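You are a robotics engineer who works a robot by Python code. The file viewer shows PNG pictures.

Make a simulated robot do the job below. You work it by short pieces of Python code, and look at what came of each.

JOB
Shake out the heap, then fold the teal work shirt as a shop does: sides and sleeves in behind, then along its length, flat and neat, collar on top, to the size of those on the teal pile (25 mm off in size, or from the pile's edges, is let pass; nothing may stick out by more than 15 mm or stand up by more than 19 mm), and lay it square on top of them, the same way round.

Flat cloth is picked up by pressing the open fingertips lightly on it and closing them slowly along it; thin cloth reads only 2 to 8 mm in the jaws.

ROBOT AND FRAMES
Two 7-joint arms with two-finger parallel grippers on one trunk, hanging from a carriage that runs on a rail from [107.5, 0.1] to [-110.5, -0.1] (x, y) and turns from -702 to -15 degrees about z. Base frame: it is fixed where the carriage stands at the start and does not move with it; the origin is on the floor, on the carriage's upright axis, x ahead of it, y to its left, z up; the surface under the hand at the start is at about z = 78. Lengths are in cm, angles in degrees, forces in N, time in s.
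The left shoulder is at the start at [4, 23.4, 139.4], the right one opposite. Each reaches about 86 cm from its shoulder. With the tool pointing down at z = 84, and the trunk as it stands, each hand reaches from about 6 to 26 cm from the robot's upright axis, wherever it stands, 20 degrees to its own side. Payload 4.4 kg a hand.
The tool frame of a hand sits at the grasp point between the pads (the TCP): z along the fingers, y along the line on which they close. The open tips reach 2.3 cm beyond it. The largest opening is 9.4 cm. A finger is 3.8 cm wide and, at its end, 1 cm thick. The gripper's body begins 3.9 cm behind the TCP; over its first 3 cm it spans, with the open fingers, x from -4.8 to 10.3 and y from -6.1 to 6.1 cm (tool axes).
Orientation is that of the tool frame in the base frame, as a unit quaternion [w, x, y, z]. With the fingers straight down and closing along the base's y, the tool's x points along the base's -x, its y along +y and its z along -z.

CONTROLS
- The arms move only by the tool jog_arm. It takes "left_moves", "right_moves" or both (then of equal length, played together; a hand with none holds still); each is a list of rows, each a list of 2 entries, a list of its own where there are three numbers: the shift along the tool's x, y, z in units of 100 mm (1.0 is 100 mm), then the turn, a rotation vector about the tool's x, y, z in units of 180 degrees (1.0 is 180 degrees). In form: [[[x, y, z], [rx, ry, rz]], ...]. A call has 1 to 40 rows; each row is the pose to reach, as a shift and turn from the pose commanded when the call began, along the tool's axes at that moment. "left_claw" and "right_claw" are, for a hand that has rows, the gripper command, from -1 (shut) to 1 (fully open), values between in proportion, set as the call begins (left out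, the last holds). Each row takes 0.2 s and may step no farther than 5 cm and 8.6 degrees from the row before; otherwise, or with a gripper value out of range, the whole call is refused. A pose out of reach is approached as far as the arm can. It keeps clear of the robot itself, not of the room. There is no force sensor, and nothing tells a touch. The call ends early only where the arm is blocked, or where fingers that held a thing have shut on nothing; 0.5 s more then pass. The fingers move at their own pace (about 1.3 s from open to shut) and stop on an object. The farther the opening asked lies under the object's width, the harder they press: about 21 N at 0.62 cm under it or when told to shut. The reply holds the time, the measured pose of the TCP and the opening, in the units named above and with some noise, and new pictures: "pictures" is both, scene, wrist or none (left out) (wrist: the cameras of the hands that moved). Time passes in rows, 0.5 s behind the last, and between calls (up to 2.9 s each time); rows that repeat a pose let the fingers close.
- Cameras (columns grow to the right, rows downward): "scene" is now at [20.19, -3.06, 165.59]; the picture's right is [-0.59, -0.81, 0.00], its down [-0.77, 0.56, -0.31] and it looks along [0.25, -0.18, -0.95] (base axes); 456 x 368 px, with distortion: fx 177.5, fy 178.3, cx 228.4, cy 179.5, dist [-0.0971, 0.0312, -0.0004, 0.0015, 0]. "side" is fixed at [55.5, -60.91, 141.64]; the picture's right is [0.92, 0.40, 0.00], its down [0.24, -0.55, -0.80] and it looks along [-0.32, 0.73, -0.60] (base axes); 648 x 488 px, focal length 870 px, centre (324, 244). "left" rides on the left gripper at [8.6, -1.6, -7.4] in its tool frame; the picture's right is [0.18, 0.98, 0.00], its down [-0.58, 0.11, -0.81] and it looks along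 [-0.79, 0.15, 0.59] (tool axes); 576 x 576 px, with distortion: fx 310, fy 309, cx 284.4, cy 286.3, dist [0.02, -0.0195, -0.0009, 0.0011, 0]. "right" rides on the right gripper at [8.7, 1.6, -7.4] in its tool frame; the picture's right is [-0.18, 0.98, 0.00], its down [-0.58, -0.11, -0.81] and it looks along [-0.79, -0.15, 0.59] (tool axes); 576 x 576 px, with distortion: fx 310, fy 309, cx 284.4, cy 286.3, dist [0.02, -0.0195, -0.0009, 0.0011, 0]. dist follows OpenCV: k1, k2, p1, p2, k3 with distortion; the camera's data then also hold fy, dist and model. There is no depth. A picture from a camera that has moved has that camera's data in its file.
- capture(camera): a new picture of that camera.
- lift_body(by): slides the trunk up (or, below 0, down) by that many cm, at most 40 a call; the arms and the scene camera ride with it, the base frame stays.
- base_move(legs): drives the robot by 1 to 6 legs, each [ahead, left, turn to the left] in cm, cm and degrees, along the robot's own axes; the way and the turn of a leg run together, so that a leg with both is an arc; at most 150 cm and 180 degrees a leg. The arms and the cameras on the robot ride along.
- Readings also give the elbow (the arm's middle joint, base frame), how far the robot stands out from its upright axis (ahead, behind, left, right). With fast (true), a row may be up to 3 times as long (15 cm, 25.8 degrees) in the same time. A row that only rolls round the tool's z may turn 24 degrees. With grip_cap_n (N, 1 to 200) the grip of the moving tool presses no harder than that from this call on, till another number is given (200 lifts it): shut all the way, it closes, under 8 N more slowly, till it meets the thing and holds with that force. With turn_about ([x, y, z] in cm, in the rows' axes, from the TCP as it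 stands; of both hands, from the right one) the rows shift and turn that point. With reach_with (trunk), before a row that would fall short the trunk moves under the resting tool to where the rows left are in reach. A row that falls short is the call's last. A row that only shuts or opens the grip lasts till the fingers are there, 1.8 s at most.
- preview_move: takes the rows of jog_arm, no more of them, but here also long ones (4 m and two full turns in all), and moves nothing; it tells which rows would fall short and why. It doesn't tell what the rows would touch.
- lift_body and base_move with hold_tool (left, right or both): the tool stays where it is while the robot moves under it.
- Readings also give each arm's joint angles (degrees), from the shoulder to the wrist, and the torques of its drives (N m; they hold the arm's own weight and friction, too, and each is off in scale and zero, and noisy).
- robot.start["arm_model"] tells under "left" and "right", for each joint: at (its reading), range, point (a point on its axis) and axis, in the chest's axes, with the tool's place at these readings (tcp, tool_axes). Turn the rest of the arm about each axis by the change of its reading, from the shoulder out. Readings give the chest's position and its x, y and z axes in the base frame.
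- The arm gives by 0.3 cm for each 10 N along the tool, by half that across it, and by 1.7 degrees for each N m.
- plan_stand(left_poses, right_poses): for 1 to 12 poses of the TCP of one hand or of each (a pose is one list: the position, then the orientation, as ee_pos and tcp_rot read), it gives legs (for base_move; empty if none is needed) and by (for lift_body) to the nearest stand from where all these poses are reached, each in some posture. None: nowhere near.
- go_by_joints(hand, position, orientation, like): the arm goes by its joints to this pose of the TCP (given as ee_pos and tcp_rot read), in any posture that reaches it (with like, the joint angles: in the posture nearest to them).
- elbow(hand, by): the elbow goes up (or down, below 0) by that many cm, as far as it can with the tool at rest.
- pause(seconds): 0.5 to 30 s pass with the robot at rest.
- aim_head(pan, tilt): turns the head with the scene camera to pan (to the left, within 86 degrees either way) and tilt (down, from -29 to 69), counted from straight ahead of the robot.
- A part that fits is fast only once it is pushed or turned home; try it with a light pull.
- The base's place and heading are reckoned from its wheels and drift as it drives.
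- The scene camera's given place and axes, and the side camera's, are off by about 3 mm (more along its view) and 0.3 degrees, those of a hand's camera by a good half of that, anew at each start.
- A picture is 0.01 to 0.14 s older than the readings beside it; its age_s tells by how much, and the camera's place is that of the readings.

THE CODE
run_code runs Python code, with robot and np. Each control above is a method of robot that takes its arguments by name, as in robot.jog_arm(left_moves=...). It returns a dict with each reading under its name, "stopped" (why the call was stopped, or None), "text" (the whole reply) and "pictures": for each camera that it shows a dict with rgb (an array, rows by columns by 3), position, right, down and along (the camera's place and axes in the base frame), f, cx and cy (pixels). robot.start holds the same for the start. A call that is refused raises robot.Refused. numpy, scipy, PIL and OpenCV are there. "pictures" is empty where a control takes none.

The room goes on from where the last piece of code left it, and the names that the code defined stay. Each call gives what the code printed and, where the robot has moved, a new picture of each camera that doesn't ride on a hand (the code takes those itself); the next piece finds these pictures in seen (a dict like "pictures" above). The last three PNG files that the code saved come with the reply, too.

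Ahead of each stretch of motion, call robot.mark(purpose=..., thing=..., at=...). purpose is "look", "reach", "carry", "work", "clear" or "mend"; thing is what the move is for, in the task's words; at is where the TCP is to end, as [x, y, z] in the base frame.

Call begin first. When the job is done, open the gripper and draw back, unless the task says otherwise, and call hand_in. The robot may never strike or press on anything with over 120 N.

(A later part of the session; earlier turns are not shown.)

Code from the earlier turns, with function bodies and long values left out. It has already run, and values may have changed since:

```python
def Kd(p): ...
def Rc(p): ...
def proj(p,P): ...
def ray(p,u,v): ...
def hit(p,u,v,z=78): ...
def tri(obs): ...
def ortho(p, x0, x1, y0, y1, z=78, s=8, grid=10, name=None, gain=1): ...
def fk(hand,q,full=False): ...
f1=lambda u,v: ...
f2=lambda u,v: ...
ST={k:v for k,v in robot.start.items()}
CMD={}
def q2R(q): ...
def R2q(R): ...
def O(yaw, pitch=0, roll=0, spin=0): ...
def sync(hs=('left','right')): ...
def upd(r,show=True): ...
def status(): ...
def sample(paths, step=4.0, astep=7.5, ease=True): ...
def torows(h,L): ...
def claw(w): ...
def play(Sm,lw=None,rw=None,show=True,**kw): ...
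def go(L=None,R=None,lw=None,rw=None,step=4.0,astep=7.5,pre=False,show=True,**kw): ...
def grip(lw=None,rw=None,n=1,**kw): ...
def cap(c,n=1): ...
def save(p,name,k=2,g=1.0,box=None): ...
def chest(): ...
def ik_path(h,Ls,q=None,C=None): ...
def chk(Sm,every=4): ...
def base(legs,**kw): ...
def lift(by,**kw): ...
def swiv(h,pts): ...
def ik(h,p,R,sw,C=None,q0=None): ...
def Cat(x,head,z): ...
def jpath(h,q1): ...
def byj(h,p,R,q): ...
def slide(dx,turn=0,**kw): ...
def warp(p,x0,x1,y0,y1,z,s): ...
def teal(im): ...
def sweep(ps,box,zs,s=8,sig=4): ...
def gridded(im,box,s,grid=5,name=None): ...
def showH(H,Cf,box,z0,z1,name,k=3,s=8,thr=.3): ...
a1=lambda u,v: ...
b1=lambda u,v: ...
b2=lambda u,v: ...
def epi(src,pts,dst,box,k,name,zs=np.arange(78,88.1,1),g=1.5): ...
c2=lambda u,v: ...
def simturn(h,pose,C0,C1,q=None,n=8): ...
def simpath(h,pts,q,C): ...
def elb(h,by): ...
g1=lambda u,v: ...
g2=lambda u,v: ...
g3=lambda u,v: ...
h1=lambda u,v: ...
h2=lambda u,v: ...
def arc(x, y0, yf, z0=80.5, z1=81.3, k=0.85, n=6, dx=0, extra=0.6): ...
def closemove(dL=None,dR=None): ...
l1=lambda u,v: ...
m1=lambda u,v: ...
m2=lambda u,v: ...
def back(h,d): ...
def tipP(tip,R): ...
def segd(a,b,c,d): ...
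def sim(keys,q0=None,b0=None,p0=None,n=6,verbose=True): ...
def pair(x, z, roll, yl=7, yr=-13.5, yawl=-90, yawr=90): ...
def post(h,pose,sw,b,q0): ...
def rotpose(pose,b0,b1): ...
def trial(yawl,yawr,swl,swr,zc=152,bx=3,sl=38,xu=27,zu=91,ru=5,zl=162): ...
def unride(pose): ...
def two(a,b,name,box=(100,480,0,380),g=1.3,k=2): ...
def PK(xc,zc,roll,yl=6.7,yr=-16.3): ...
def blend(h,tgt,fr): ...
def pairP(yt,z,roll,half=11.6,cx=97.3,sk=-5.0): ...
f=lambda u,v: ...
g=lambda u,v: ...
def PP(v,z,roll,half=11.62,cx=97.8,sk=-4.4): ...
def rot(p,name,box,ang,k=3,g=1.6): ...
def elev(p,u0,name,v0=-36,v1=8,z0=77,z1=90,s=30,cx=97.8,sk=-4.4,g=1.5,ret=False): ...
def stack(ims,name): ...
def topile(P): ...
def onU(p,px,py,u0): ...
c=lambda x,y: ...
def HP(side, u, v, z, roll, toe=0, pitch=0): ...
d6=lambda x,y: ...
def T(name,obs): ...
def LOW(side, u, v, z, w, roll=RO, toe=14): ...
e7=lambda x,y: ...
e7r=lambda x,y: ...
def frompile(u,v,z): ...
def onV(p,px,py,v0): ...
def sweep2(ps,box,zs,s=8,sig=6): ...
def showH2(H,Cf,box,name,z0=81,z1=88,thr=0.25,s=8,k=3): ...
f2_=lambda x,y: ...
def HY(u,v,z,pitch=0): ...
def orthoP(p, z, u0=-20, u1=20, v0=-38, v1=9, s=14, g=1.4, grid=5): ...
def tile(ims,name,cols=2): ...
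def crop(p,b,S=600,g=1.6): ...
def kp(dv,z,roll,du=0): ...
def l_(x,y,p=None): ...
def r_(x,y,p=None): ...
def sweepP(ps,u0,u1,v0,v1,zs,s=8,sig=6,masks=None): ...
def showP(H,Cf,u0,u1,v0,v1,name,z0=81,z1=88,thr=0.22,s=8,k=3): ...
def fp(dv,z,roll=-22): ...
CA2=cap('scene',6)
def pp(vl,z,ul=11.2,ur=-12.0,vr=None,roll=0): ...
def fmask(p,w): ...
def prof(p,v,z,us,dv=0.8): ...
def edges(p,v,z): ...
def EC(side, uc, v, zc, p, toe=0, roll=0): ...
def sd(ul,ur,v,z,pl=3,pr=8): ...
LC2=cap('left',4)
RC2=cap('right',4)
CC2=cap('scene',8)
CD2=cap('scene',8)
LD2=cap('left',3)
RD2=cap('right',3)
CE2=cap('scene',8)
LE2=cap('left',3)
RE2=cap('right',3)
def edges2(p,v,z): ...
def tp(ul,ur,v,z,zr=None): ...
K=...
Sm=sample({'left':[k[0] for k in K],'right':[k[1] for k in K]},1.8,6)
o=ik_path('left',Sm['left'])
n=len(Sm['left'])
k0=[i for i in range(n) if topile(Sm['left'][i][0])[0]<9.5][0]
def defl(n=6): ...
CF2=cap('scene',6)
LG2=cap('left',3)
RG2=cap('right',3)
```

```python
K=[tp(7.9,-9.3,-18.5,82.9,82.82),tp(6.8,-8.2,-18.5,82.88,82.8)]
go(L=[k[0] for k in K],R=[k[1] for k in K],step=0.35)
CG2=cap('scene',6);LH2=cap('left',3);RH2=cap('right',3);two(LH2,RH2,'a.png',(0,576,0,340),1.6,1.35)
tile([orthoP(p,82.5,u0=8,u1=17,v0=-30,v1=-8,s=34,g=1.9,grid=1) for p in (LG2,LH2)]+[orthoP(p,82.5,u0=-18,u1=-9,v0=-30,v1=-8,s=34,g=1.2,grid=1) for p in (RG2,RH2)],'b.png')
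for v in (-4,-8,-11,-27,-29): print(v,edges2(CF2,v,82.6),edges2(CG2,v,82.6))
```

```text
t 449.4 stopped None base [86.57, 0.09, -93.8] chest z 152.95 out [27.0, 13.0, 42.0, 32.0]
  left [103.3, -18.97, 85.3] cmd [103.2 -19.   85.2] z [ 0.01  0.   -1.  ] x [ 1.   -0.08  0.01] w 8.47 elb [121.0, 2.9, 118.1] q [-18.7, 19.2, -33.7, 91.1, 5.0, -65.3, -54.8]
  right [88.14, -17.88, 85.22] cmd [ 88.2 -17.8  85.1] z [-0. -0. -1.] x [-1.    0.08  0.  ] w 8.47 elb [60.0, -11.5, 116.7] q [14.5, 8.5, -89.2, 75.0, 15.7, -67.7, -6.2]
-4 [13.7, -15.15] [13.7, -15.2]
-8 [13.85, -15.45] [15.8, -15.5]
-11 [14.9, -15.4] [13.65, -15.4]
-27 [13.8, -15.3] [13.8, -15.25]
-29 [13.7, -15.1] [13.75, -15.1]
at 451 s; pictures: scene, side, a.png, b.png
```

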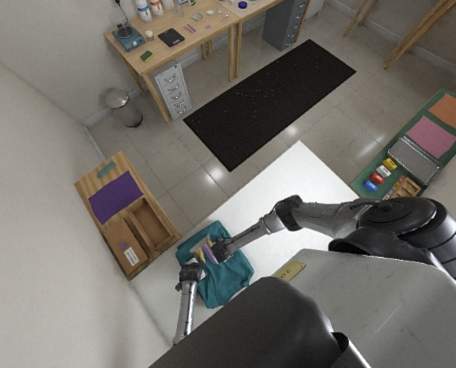

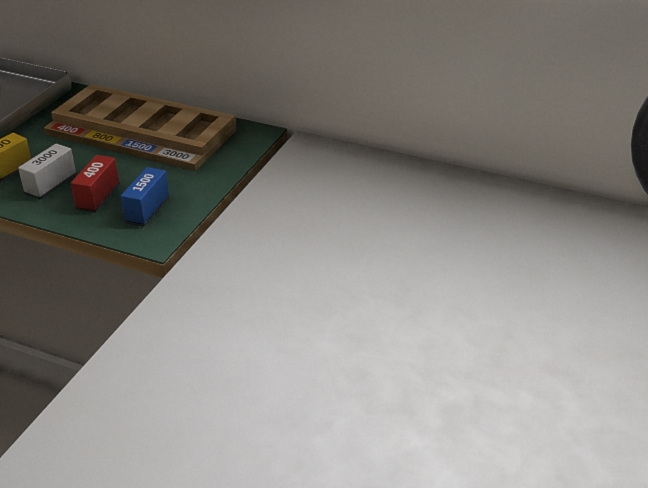

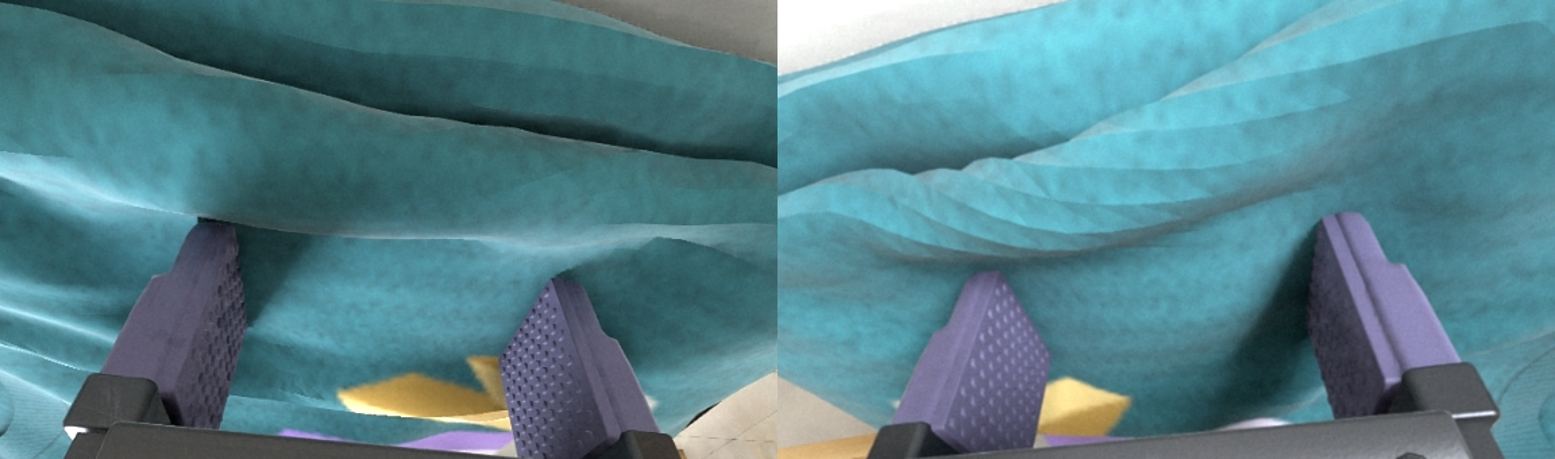

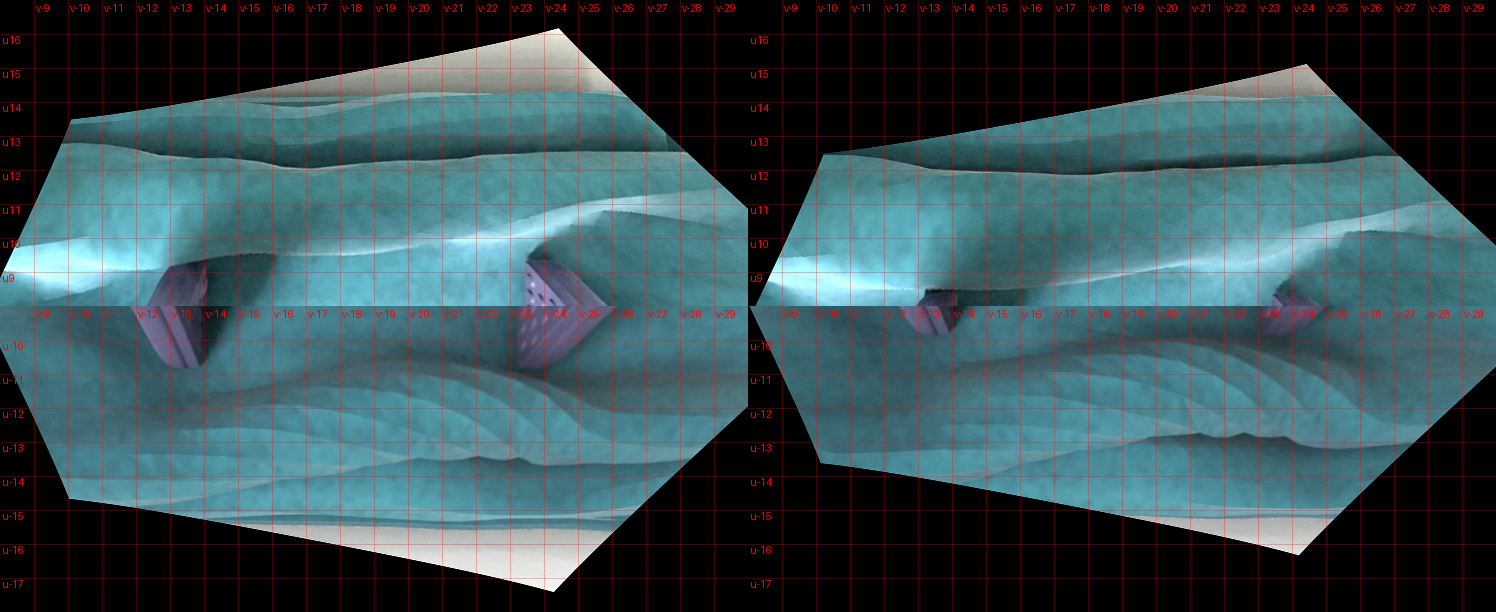

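```python
K=[tp(6.85,-8.25,-18.5,83.35,83.25),tp(8.15,-9.45,-18.5,83.4,83.3),tp(8.3,-9.6,-18.5,86),tp(9.5,-10.8,-17,90)]
go(L=[k[0] for k in K[:2]],R=[k[1] for k in K[:2]],step=0.45,show=False)
go(L=[k[0] for k in K[2:]],R=[k[1] for k in K[2:]],step=1.8)
CH2=cap('scene',8);LI2=cap('left',4);RI2=cap('right',4);two(LI2,RI2,'a.png',(0,576,0,340),1.6,1.35)
tile([orthoP(LI2,82.5,u0=6,u1=18,v0=-34,v1=0,s=34,g=1.9,grid=1),orthoP(RI2,82.5,u0=-18,u1=-6,v0=-34,v1=0,s=34,g=1.2,grid=1)],'b.png',1)
print(topile(LI2['position']),topile(RI2['position']))
```

```text
t 456.8 stopped None base [86.57, 0.09, -93.8] chest z 152.92 out [27.0, 16.0, 46.0, 37.0]
  left [106.04, -17.64, 92.36] cmd [106.  -17.7  92.3] z [ 0.  0. -1.] x [ 1.   -0.08  0.  ] w 8.47 elb [125.4, 5.6, 120.6] q [-25.1, 25.8, -30.7, 108.4, 7.4, -74.0, -53.9]
  right [85.76, -16.1, 92.29] cmd [ 85.7 -16.1  92.3] z [-0. -0. -1.] x [-1.    0.08 -0.  ] w 8.47 elb [54.6, -11.4, 117.4] q [15.1, 16.6, -89.7, 95.6, 15.4, -79.4, -2.4]
[ 18.2 -15.4  99.8] [-19.3 -15.3  99.7]
at 457 s; pictures: scene, side, a.png, b.png
```

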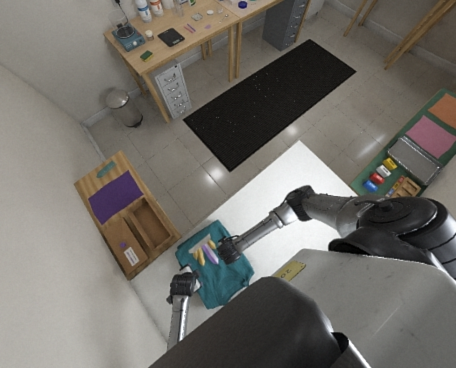

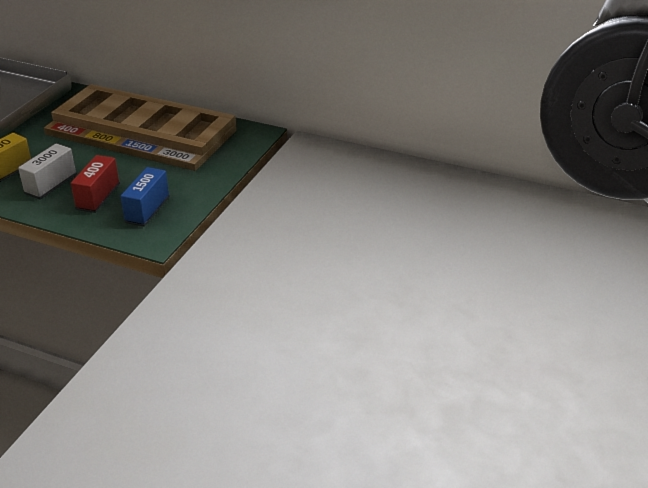

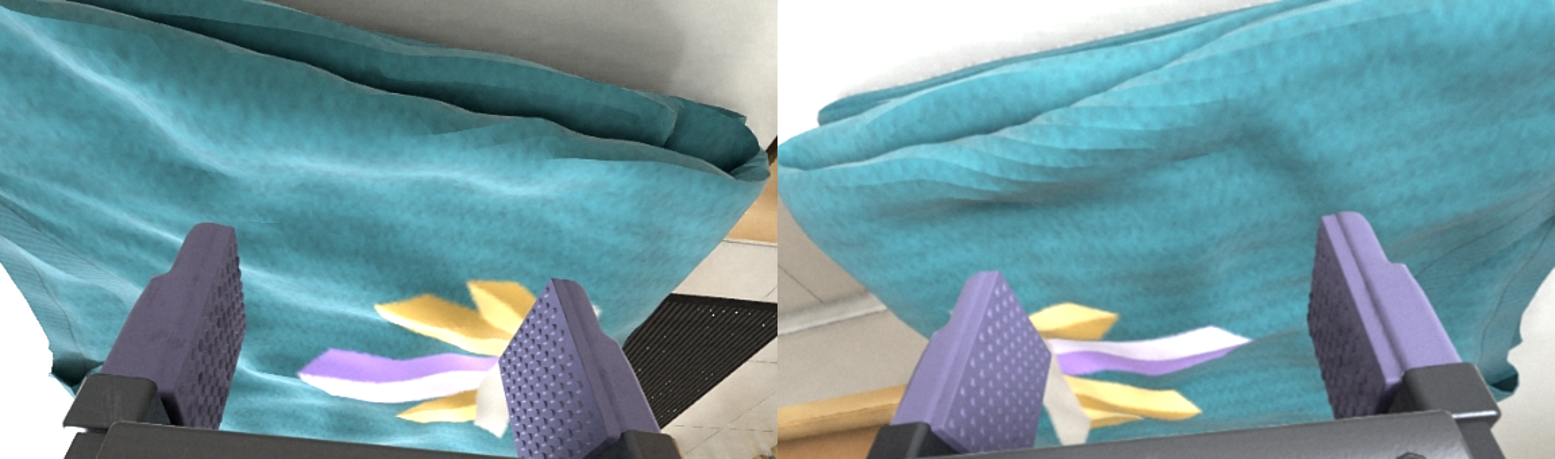

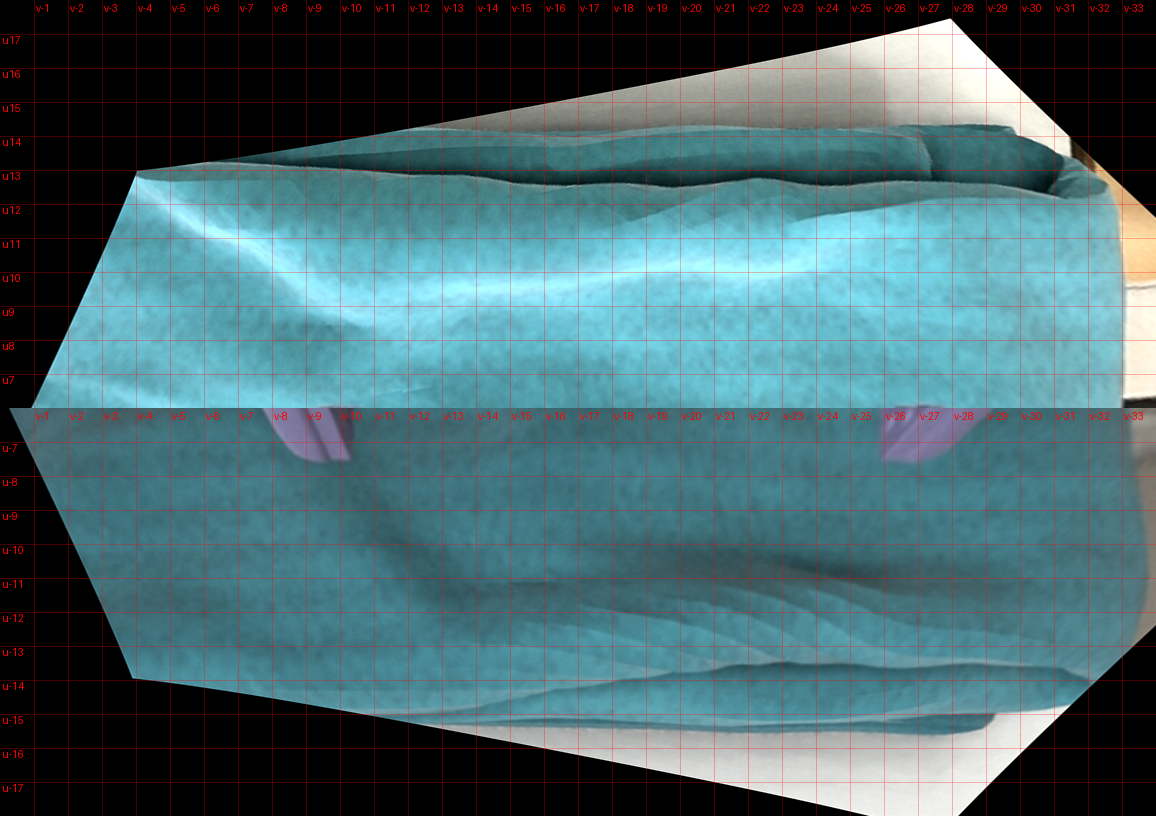

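```python
K1=(HP('left',8.3,-10,90,3,0,0),HP('right',-10.3,-10,90,3,2,0))
K2=(HP('left',7.0,-3,89.6,8,0,0),HP('right',-9.3,-3,89.6,8,3,0))
Sm=sample({'left':[K1[0],K2[0]],'right':[K1[1],K2[1]]},3,6)
o=ik_path('left',Sm['left']);print([round(float(x[1][0]),1) for x in o]);assert max(x[1][0] for x in o)<129.4
robot.mark(purpose='reach',thing='teal work shirt (neck points)',at=[float(x) for x in K2[0][0]])
go(L=[K1[0]],R=[K1[1]],lw=3,rw=3,step=3.5,show=False)
LJ2=cap('left',4);RJ2=cap('right',4)
go(L=[K2[0]],R=[K2[1]],step=3.5)
LK2=cap('left',4);RK2=cap('right',4)
two(LK2,RK2,'a.png',(0,576,0,340),1.6,1.35)
bx=(-17,17,-35,8)
H1,C1=sweepP([LI2,LJ2,LK2],*bx,np.arange(80,89,0.12));H2,C2=sweepP([RI2,RJ2,RK2],*bx,np.arange(80,89,0.12))
showP(H1,C1,*bx,'t1.png',thr=0.35);showP(H2,C2,*bx,'t2.png',thr=0.35)
```

```text
[125.6, 125.8, 125.9, 125.8, 125.5, 125.2]
t 459.5 stopped None base [86.57, 0.09, -93.8] chest z 152.96 out [27.0, 27.0, 45.0, 36.0]
  left [104.62, -3.15, 91.96] cmd [104.6  -3.2  91.9] z [-0.01 -0.14 -0.99] x [ 1.   -0.08 -0.  ] w 3.04 elb [125.2, 16.5, 126.7] q [-45.5, 24.4, -33.2, 110.0, -16.5, -54.8, -42.5]
  right [88.37, -1.98, 91.87] cmd [88.3 -2.  91.9] z [-0.   -0.14 -0.99] x [-1.    0.03  0.  ] w 2.96 elb [56.9, -3.0, 115.9] q [2.5, 14.0, -100.1, 95.5, -8.1, -82.5, 8.7]
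at 460 s; pictures: scene, side, a.png, t1.png, t2.png
```

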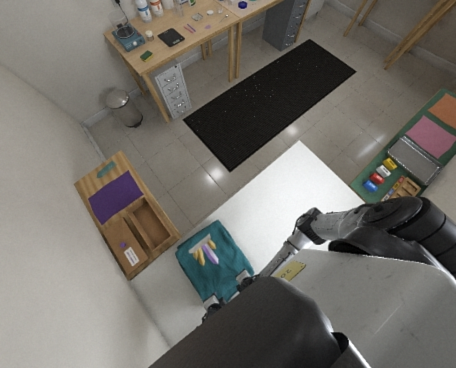

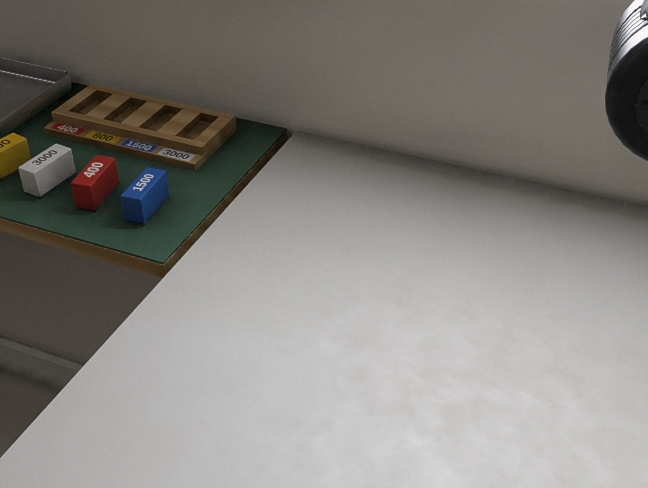

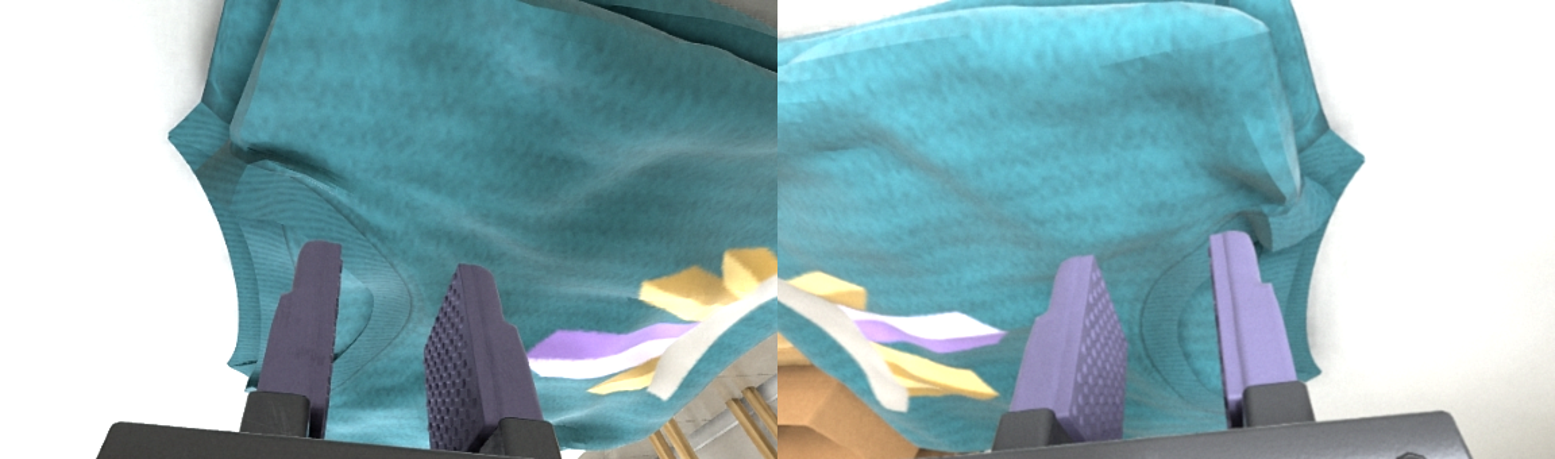

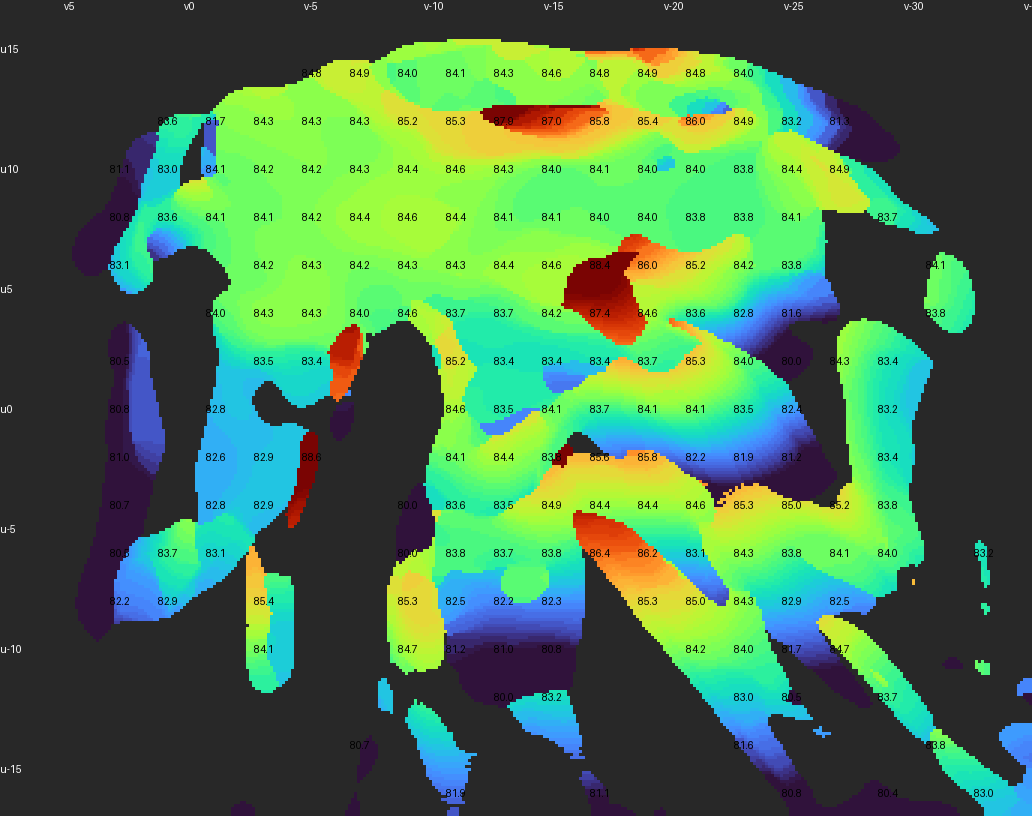

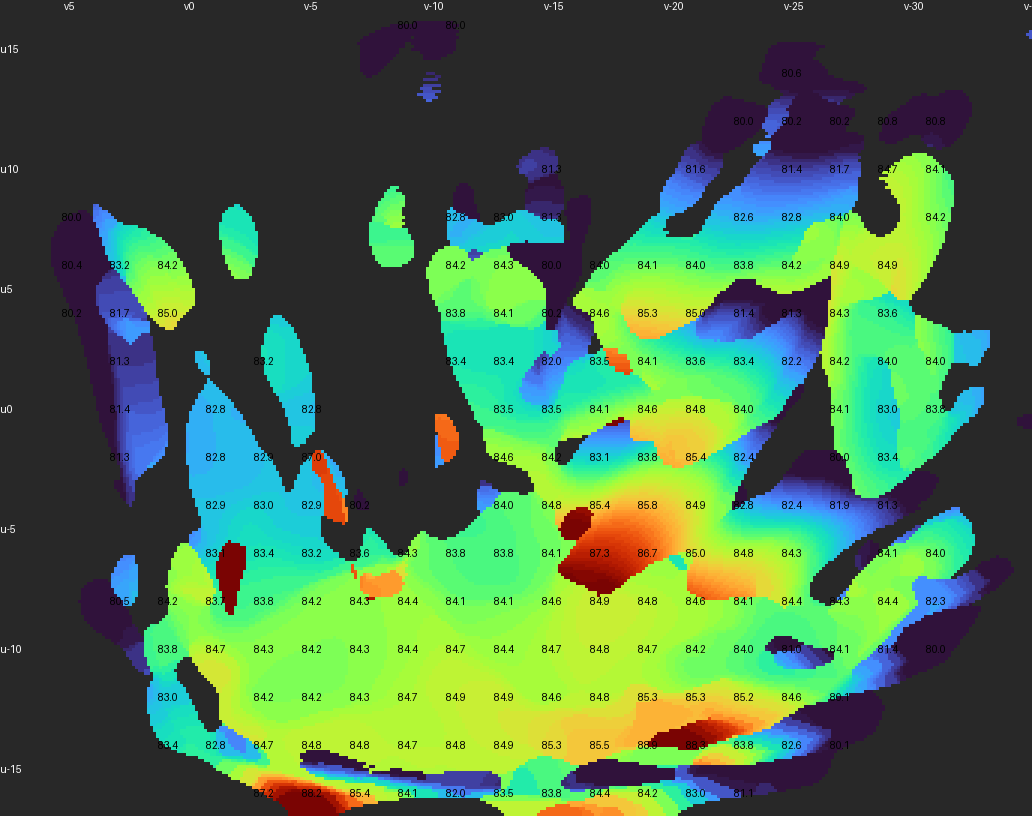

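```python
tile([crop(LK2,(110,250,70,210),g=2),crop(RK2,(310,450,80,220),g=1.3),crop(LJ2,(0,140,80,220),g=2),crop(RJ2,(430,570,80,220),g=1.3)],'a.png')
tile([orthoP(LK2,83,u0=-16,u1=16,v0=-8,v1=7,s=30,g=1.9,grid=1),orthoP(RK2,83,u0=-16,u1=16,v0=-8,v1=7,s=30,g=1.3,grid=1),orthoP(LJ2,83,u0=-16,u1=16,v0=-8,v1=7,s=30,g=1.9,grid=1),orthoP(RJ2,83,u0=-16,u1=16,v0=-8,v1=7,s=30,g=1.3,grid=1)],'b.png',4)
print(topile(LK2['position']),topile(RK2['position']))
```

```text
[15.7 -0.  99.1] [-17.9  -0.4  99. ]
at 460 s; pictures: a.png, b.png
```

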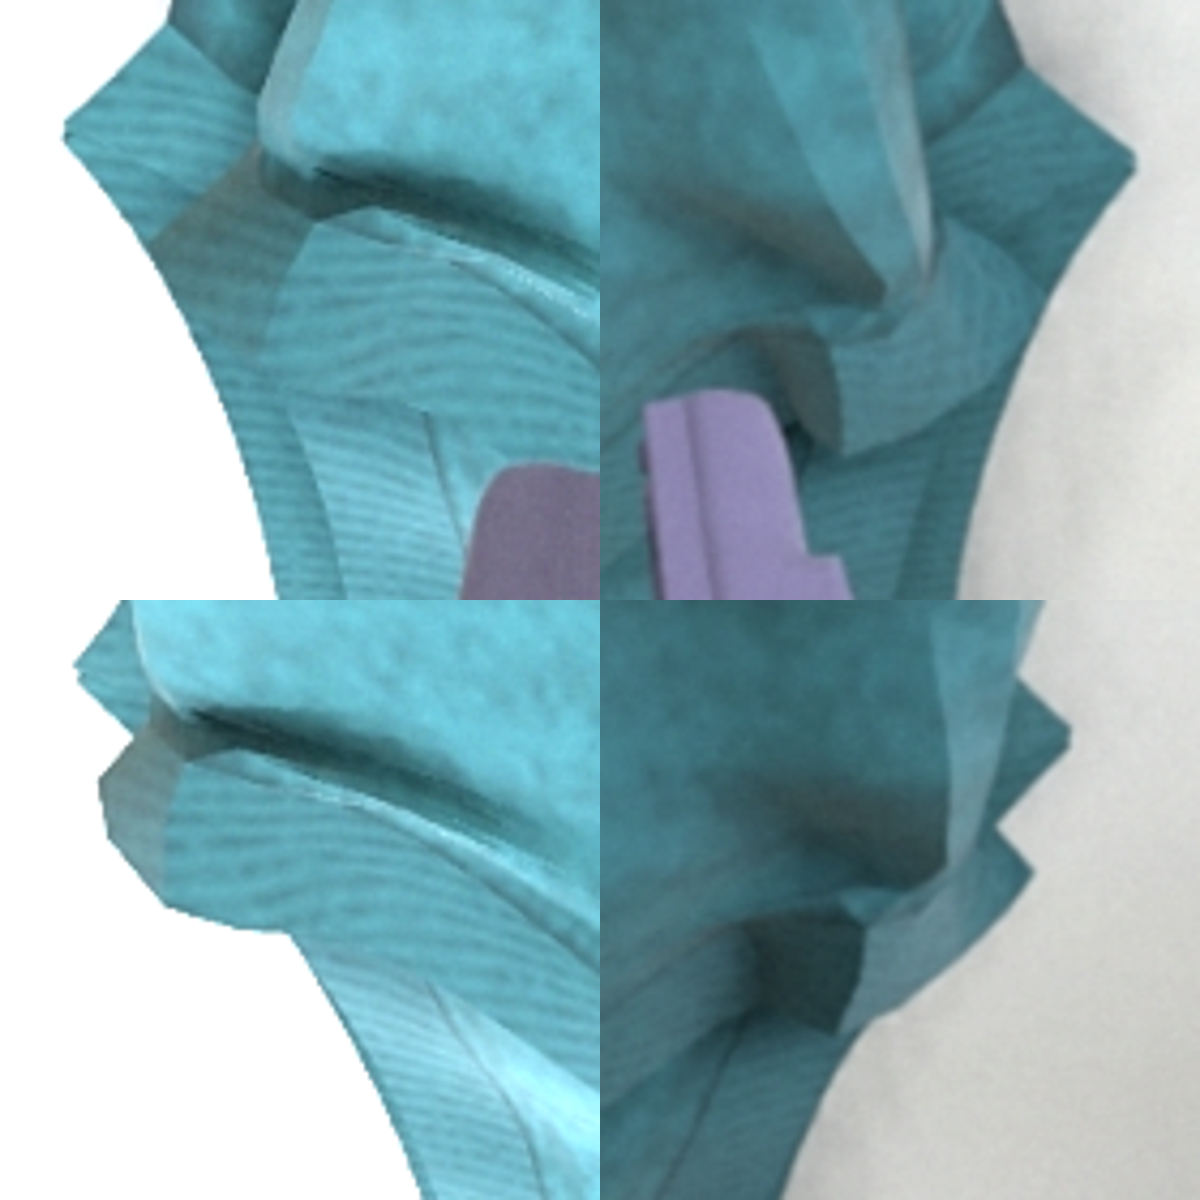

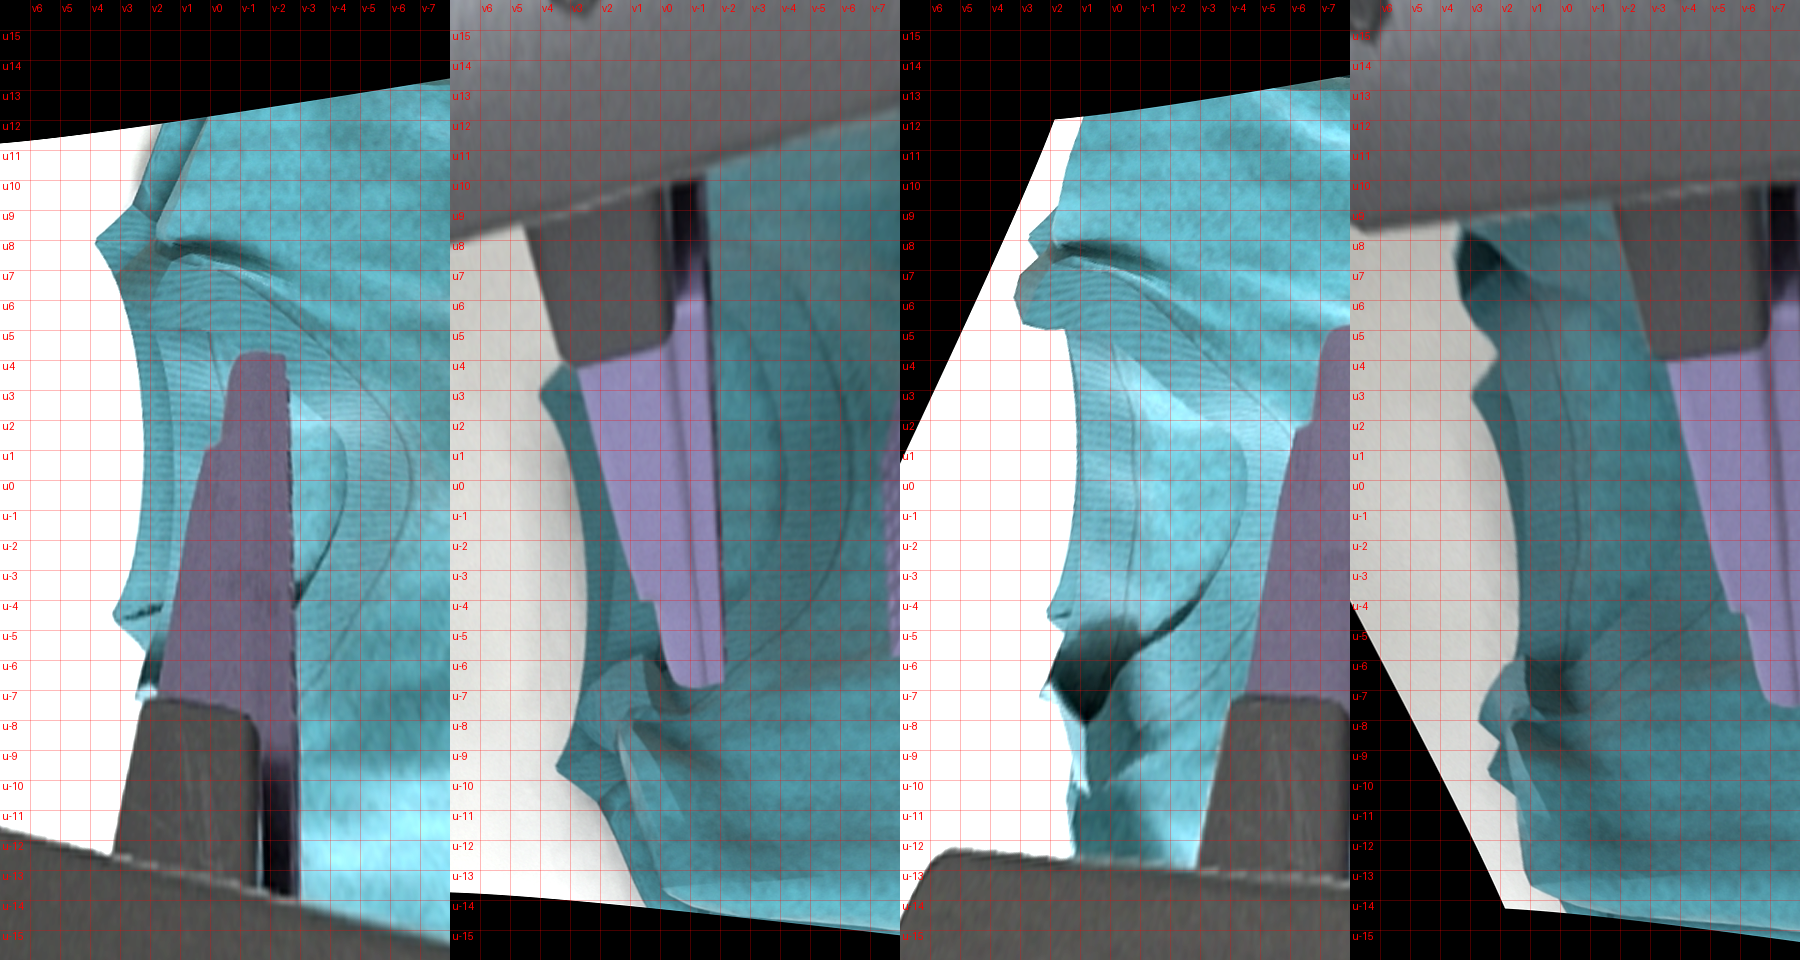

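```python
T('R ridge in',[(RK2,366.3,185.8),(RJ2,485.1,180.6)]);T('R ridge out',[(RK2,363.7,160.1),(RJ2,491.7,156.6)]);T('R tip',[(RK2,413.4,149.6),(RJ2,530.6,143.3)]);T('R sh',[(RK2,386.1,144.5),(RJ2,510.1,141.4)])
T('L ridge in',[(LK2,169.8,155.9),(LJ2,38.1,150.8)]);T('L ridge out',[(LK2,183.1,122.1),(LJ2,42.8,117.6)]);T('L sh',[(LK2,183.1,109.3),(LJ2,43.5,106.9)])
# rims: far silhouettes
def sil(p,u0,cols):
    a=p['rgb'].astype(int);out=[]
    for c in cols:
        teal=(a[:,c,1]>a[:,c,0]*1.2)
        ys=np.where(teal[:345])[0]
        if len(ys):
            y=ys.max();nx=a[min(575,y+3),c]
            out.append((c,y,tuple(int(x) for x in nx),np.round(onU(p,c,y+.5,u0),1).tolist()))
    return out
for r in sil(LK2,-12.7,range(405,520,15)): print('right rim',r)
for r in sil(RK2,11.8,range(50,160,15)): print('left rim',r)
tile([crop(LK2,(380,576,180,360),g=1.6),crop(RK2,(0,196,180,360),g=1.3)],'a.png')
```

```text
R ridge in [-6.8  0.5 84.2] [0.03 0.03]
R ridge out [-8.4  0.3 84.3] [0. 0.]
R tip [-7.9  2.9 82.8] [0.02 0.02]
R sh [-8.6  1.4 83.4] [0.03 0.03]
L ridge in [ 6.3  1.9 84.6] [0.01 0.01]
L ridge out [ 7.9  1.2 84.3] [0.01 0.01]
L sh [ 8.3  1.2 83.9] [0.03 0.03]
right rim (405, np.int64(312), (43, 42, 42), [-12.7, -22.4, 82.8])
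right rim (420, np.int64(332), (219, 222, 220), [-12.7, -23.2, 85.5])
right rim (435, np.int64(332), (111, 109, 102), [-12.7, -25.2, 85.5])
right rim (450, np.int64(332), (107, 105, 96), [-12.7, -27.2, 85.6])
right rim (465, np.int64(328), (106, 103, 94), [-12.7, -29.5, 85.2])
right rim (480, np.int64(321), (108, 103, 89), [-12.7, -32.1, 84.3])
right rim (495, np.int64(309), (102, 96, 78), [-12.7, -35.4, 82.7])
right rim (510, np.int64(296), (106, 106, 99), [-12.7, -39.1, 80.8])
left rim (50, np.int64(284), (100, 83, 63), [11.8, -40.1, 79.4])
left rim (65, np.int64(296), (98, 94, 83), [11.8, -36.5, 81.2])
left rim (80, np.int64(310), (101, 92, 78), [11.8, -33.0, 83.1])
left rim (95, np.int64(323), (105, 91, 72), [11.8, -29.9, 84.8])
left rim (110, np.int64(331), (56, 44, 32), [11.8, -27.4, 85.7])
left rim (125, np.int64(333), (72, 60, 49), [11.8, -25.3, 85.8])
left rim (140, np.int64(334), (70, 71, 70), [11.8, -23.4, 85.8])
left rim (155, np.int64(332), (94, 95, 95), [11.8, -21.6, 85.4])
at 460 s; pictures: a.png
```

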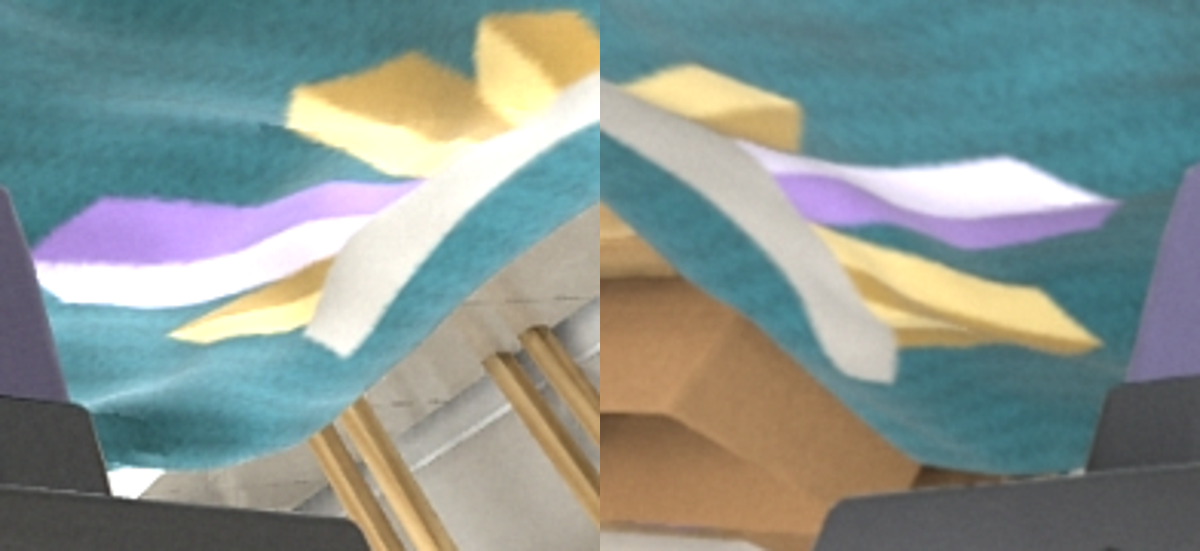

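```python
def nk(dv,z,roll=0): return HP('left',6.3,1.2+dv,z,roll,0,0),HP('right',-7.4,0.2+dv*1.15,z,roll,2,0)
K=[nk(-0.9,87,4),nk(-0.3,84.8),nk(0.45,83.7),nk(1.0,82.9),nk(1.05,82.4)]
Sm=sample({'left':[k[0] for k in K],'right':[k[1] for k in K]},1.0,6)
o=ik_path('left',Sm['left']);print([round(float(x[1][0]),1) for x in o],o[-1][0].round(0));assert max(x[1][0] for x in o)<129.4
robot.mark(purpose='work',thing='teal work shirt (smooth the neck points)',at=[float(x) for x in K[-1][0][0]])
play(Sm,lw=0.6,rw=0.6)
LL2=cap('left',3);RL2=cap('right',3)
K=[nk(1.05,85),(HP('left',7.0,-3,89.6,8,0,0),HP('right',-9.3,-3,89.6,8,3,0))]
go(L=[k[0] for k in K],R=[k[1] for k in K],step=2.5)
LM2=cap('left',4);RM2=cap('right',4)
two(LL2,RL2,'a.png',(120,460,20,380),1.5,2.2)
tile([crop(LM2,(110,250,70,210),g=2),crop(RM2,(310,450,80,220),g=1.3)],'b.png')
tile([orthoP(p,83,u0=-16,u1=16,v0=-8,v1=7,s=30,g=g,grid=1) for p,g in((LK2,1.9),(LM2,1.9),(RK2,1.3),(RM2,1.3))],'c.png',4)
```

```text
[125.0, 124.8, 124.5, 124.3, 124.0, 123.8, 123.6, 123.3, 123.0, 122.7, 122.5] [-41.  20. -36.  93. -13. -49. -43.]
t 462.4 stopped None base [86.57, 0.09, -93.8] chest z 152.98 out [27.0, 26.0, 43.0, 32.0]
  left [104.29, 1.76, 84.7] cmd [104.3   1.8  84.7] z [ 0.  0. -1.] x [ 1.   -0.08  0.  ] w 0.57 elb [122.6, 15.2, 124.4] q [-41.0, 20.5, -35.8, 93.0, -12.9, -49.7, -42.6]
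  right [90.59, 1.94, 84.72] cmd [90.5  2.  84.7] z [-0. -0. -1.] x [-1.    0.04 -0.  ] w 0.53 elb [61.5, -1.2, 115.4] q [-0.7, 7.2, -99.3, 76.1, -2.2, -69.1, 8.6]
t 463.8 stopped None base [86.57, 0.09, -93.8] chest z 153.01 out [27.0, 27.0, 45.0, 36.0]
  left [104.58, -3.17, 91.94] cmd [104.6  -3.2  91.9] z [-0.01 -0.14 -0.99] x [ 1.   -0.08 -0.  ] w 0.57 elb [125.3, 16.4, 126.7] q [-45.3, 24.5, -33.6, 109.8, -16.8, -55.0, -42.0]
  right [88.32, -1.96, 91.91] cmd [88.3 -2.  91.9] z [-0.01 -0.13 -0.99] x [-1.    0.03  0.  ] w 0.53 elb [56.9, -3.3, 115.9] q [3.0, 13.9, -100.7, 95.6, -7.2, -82.7, 9.1]
at 464 s; pictures: scene, side, a.png, b.png, c.png
```

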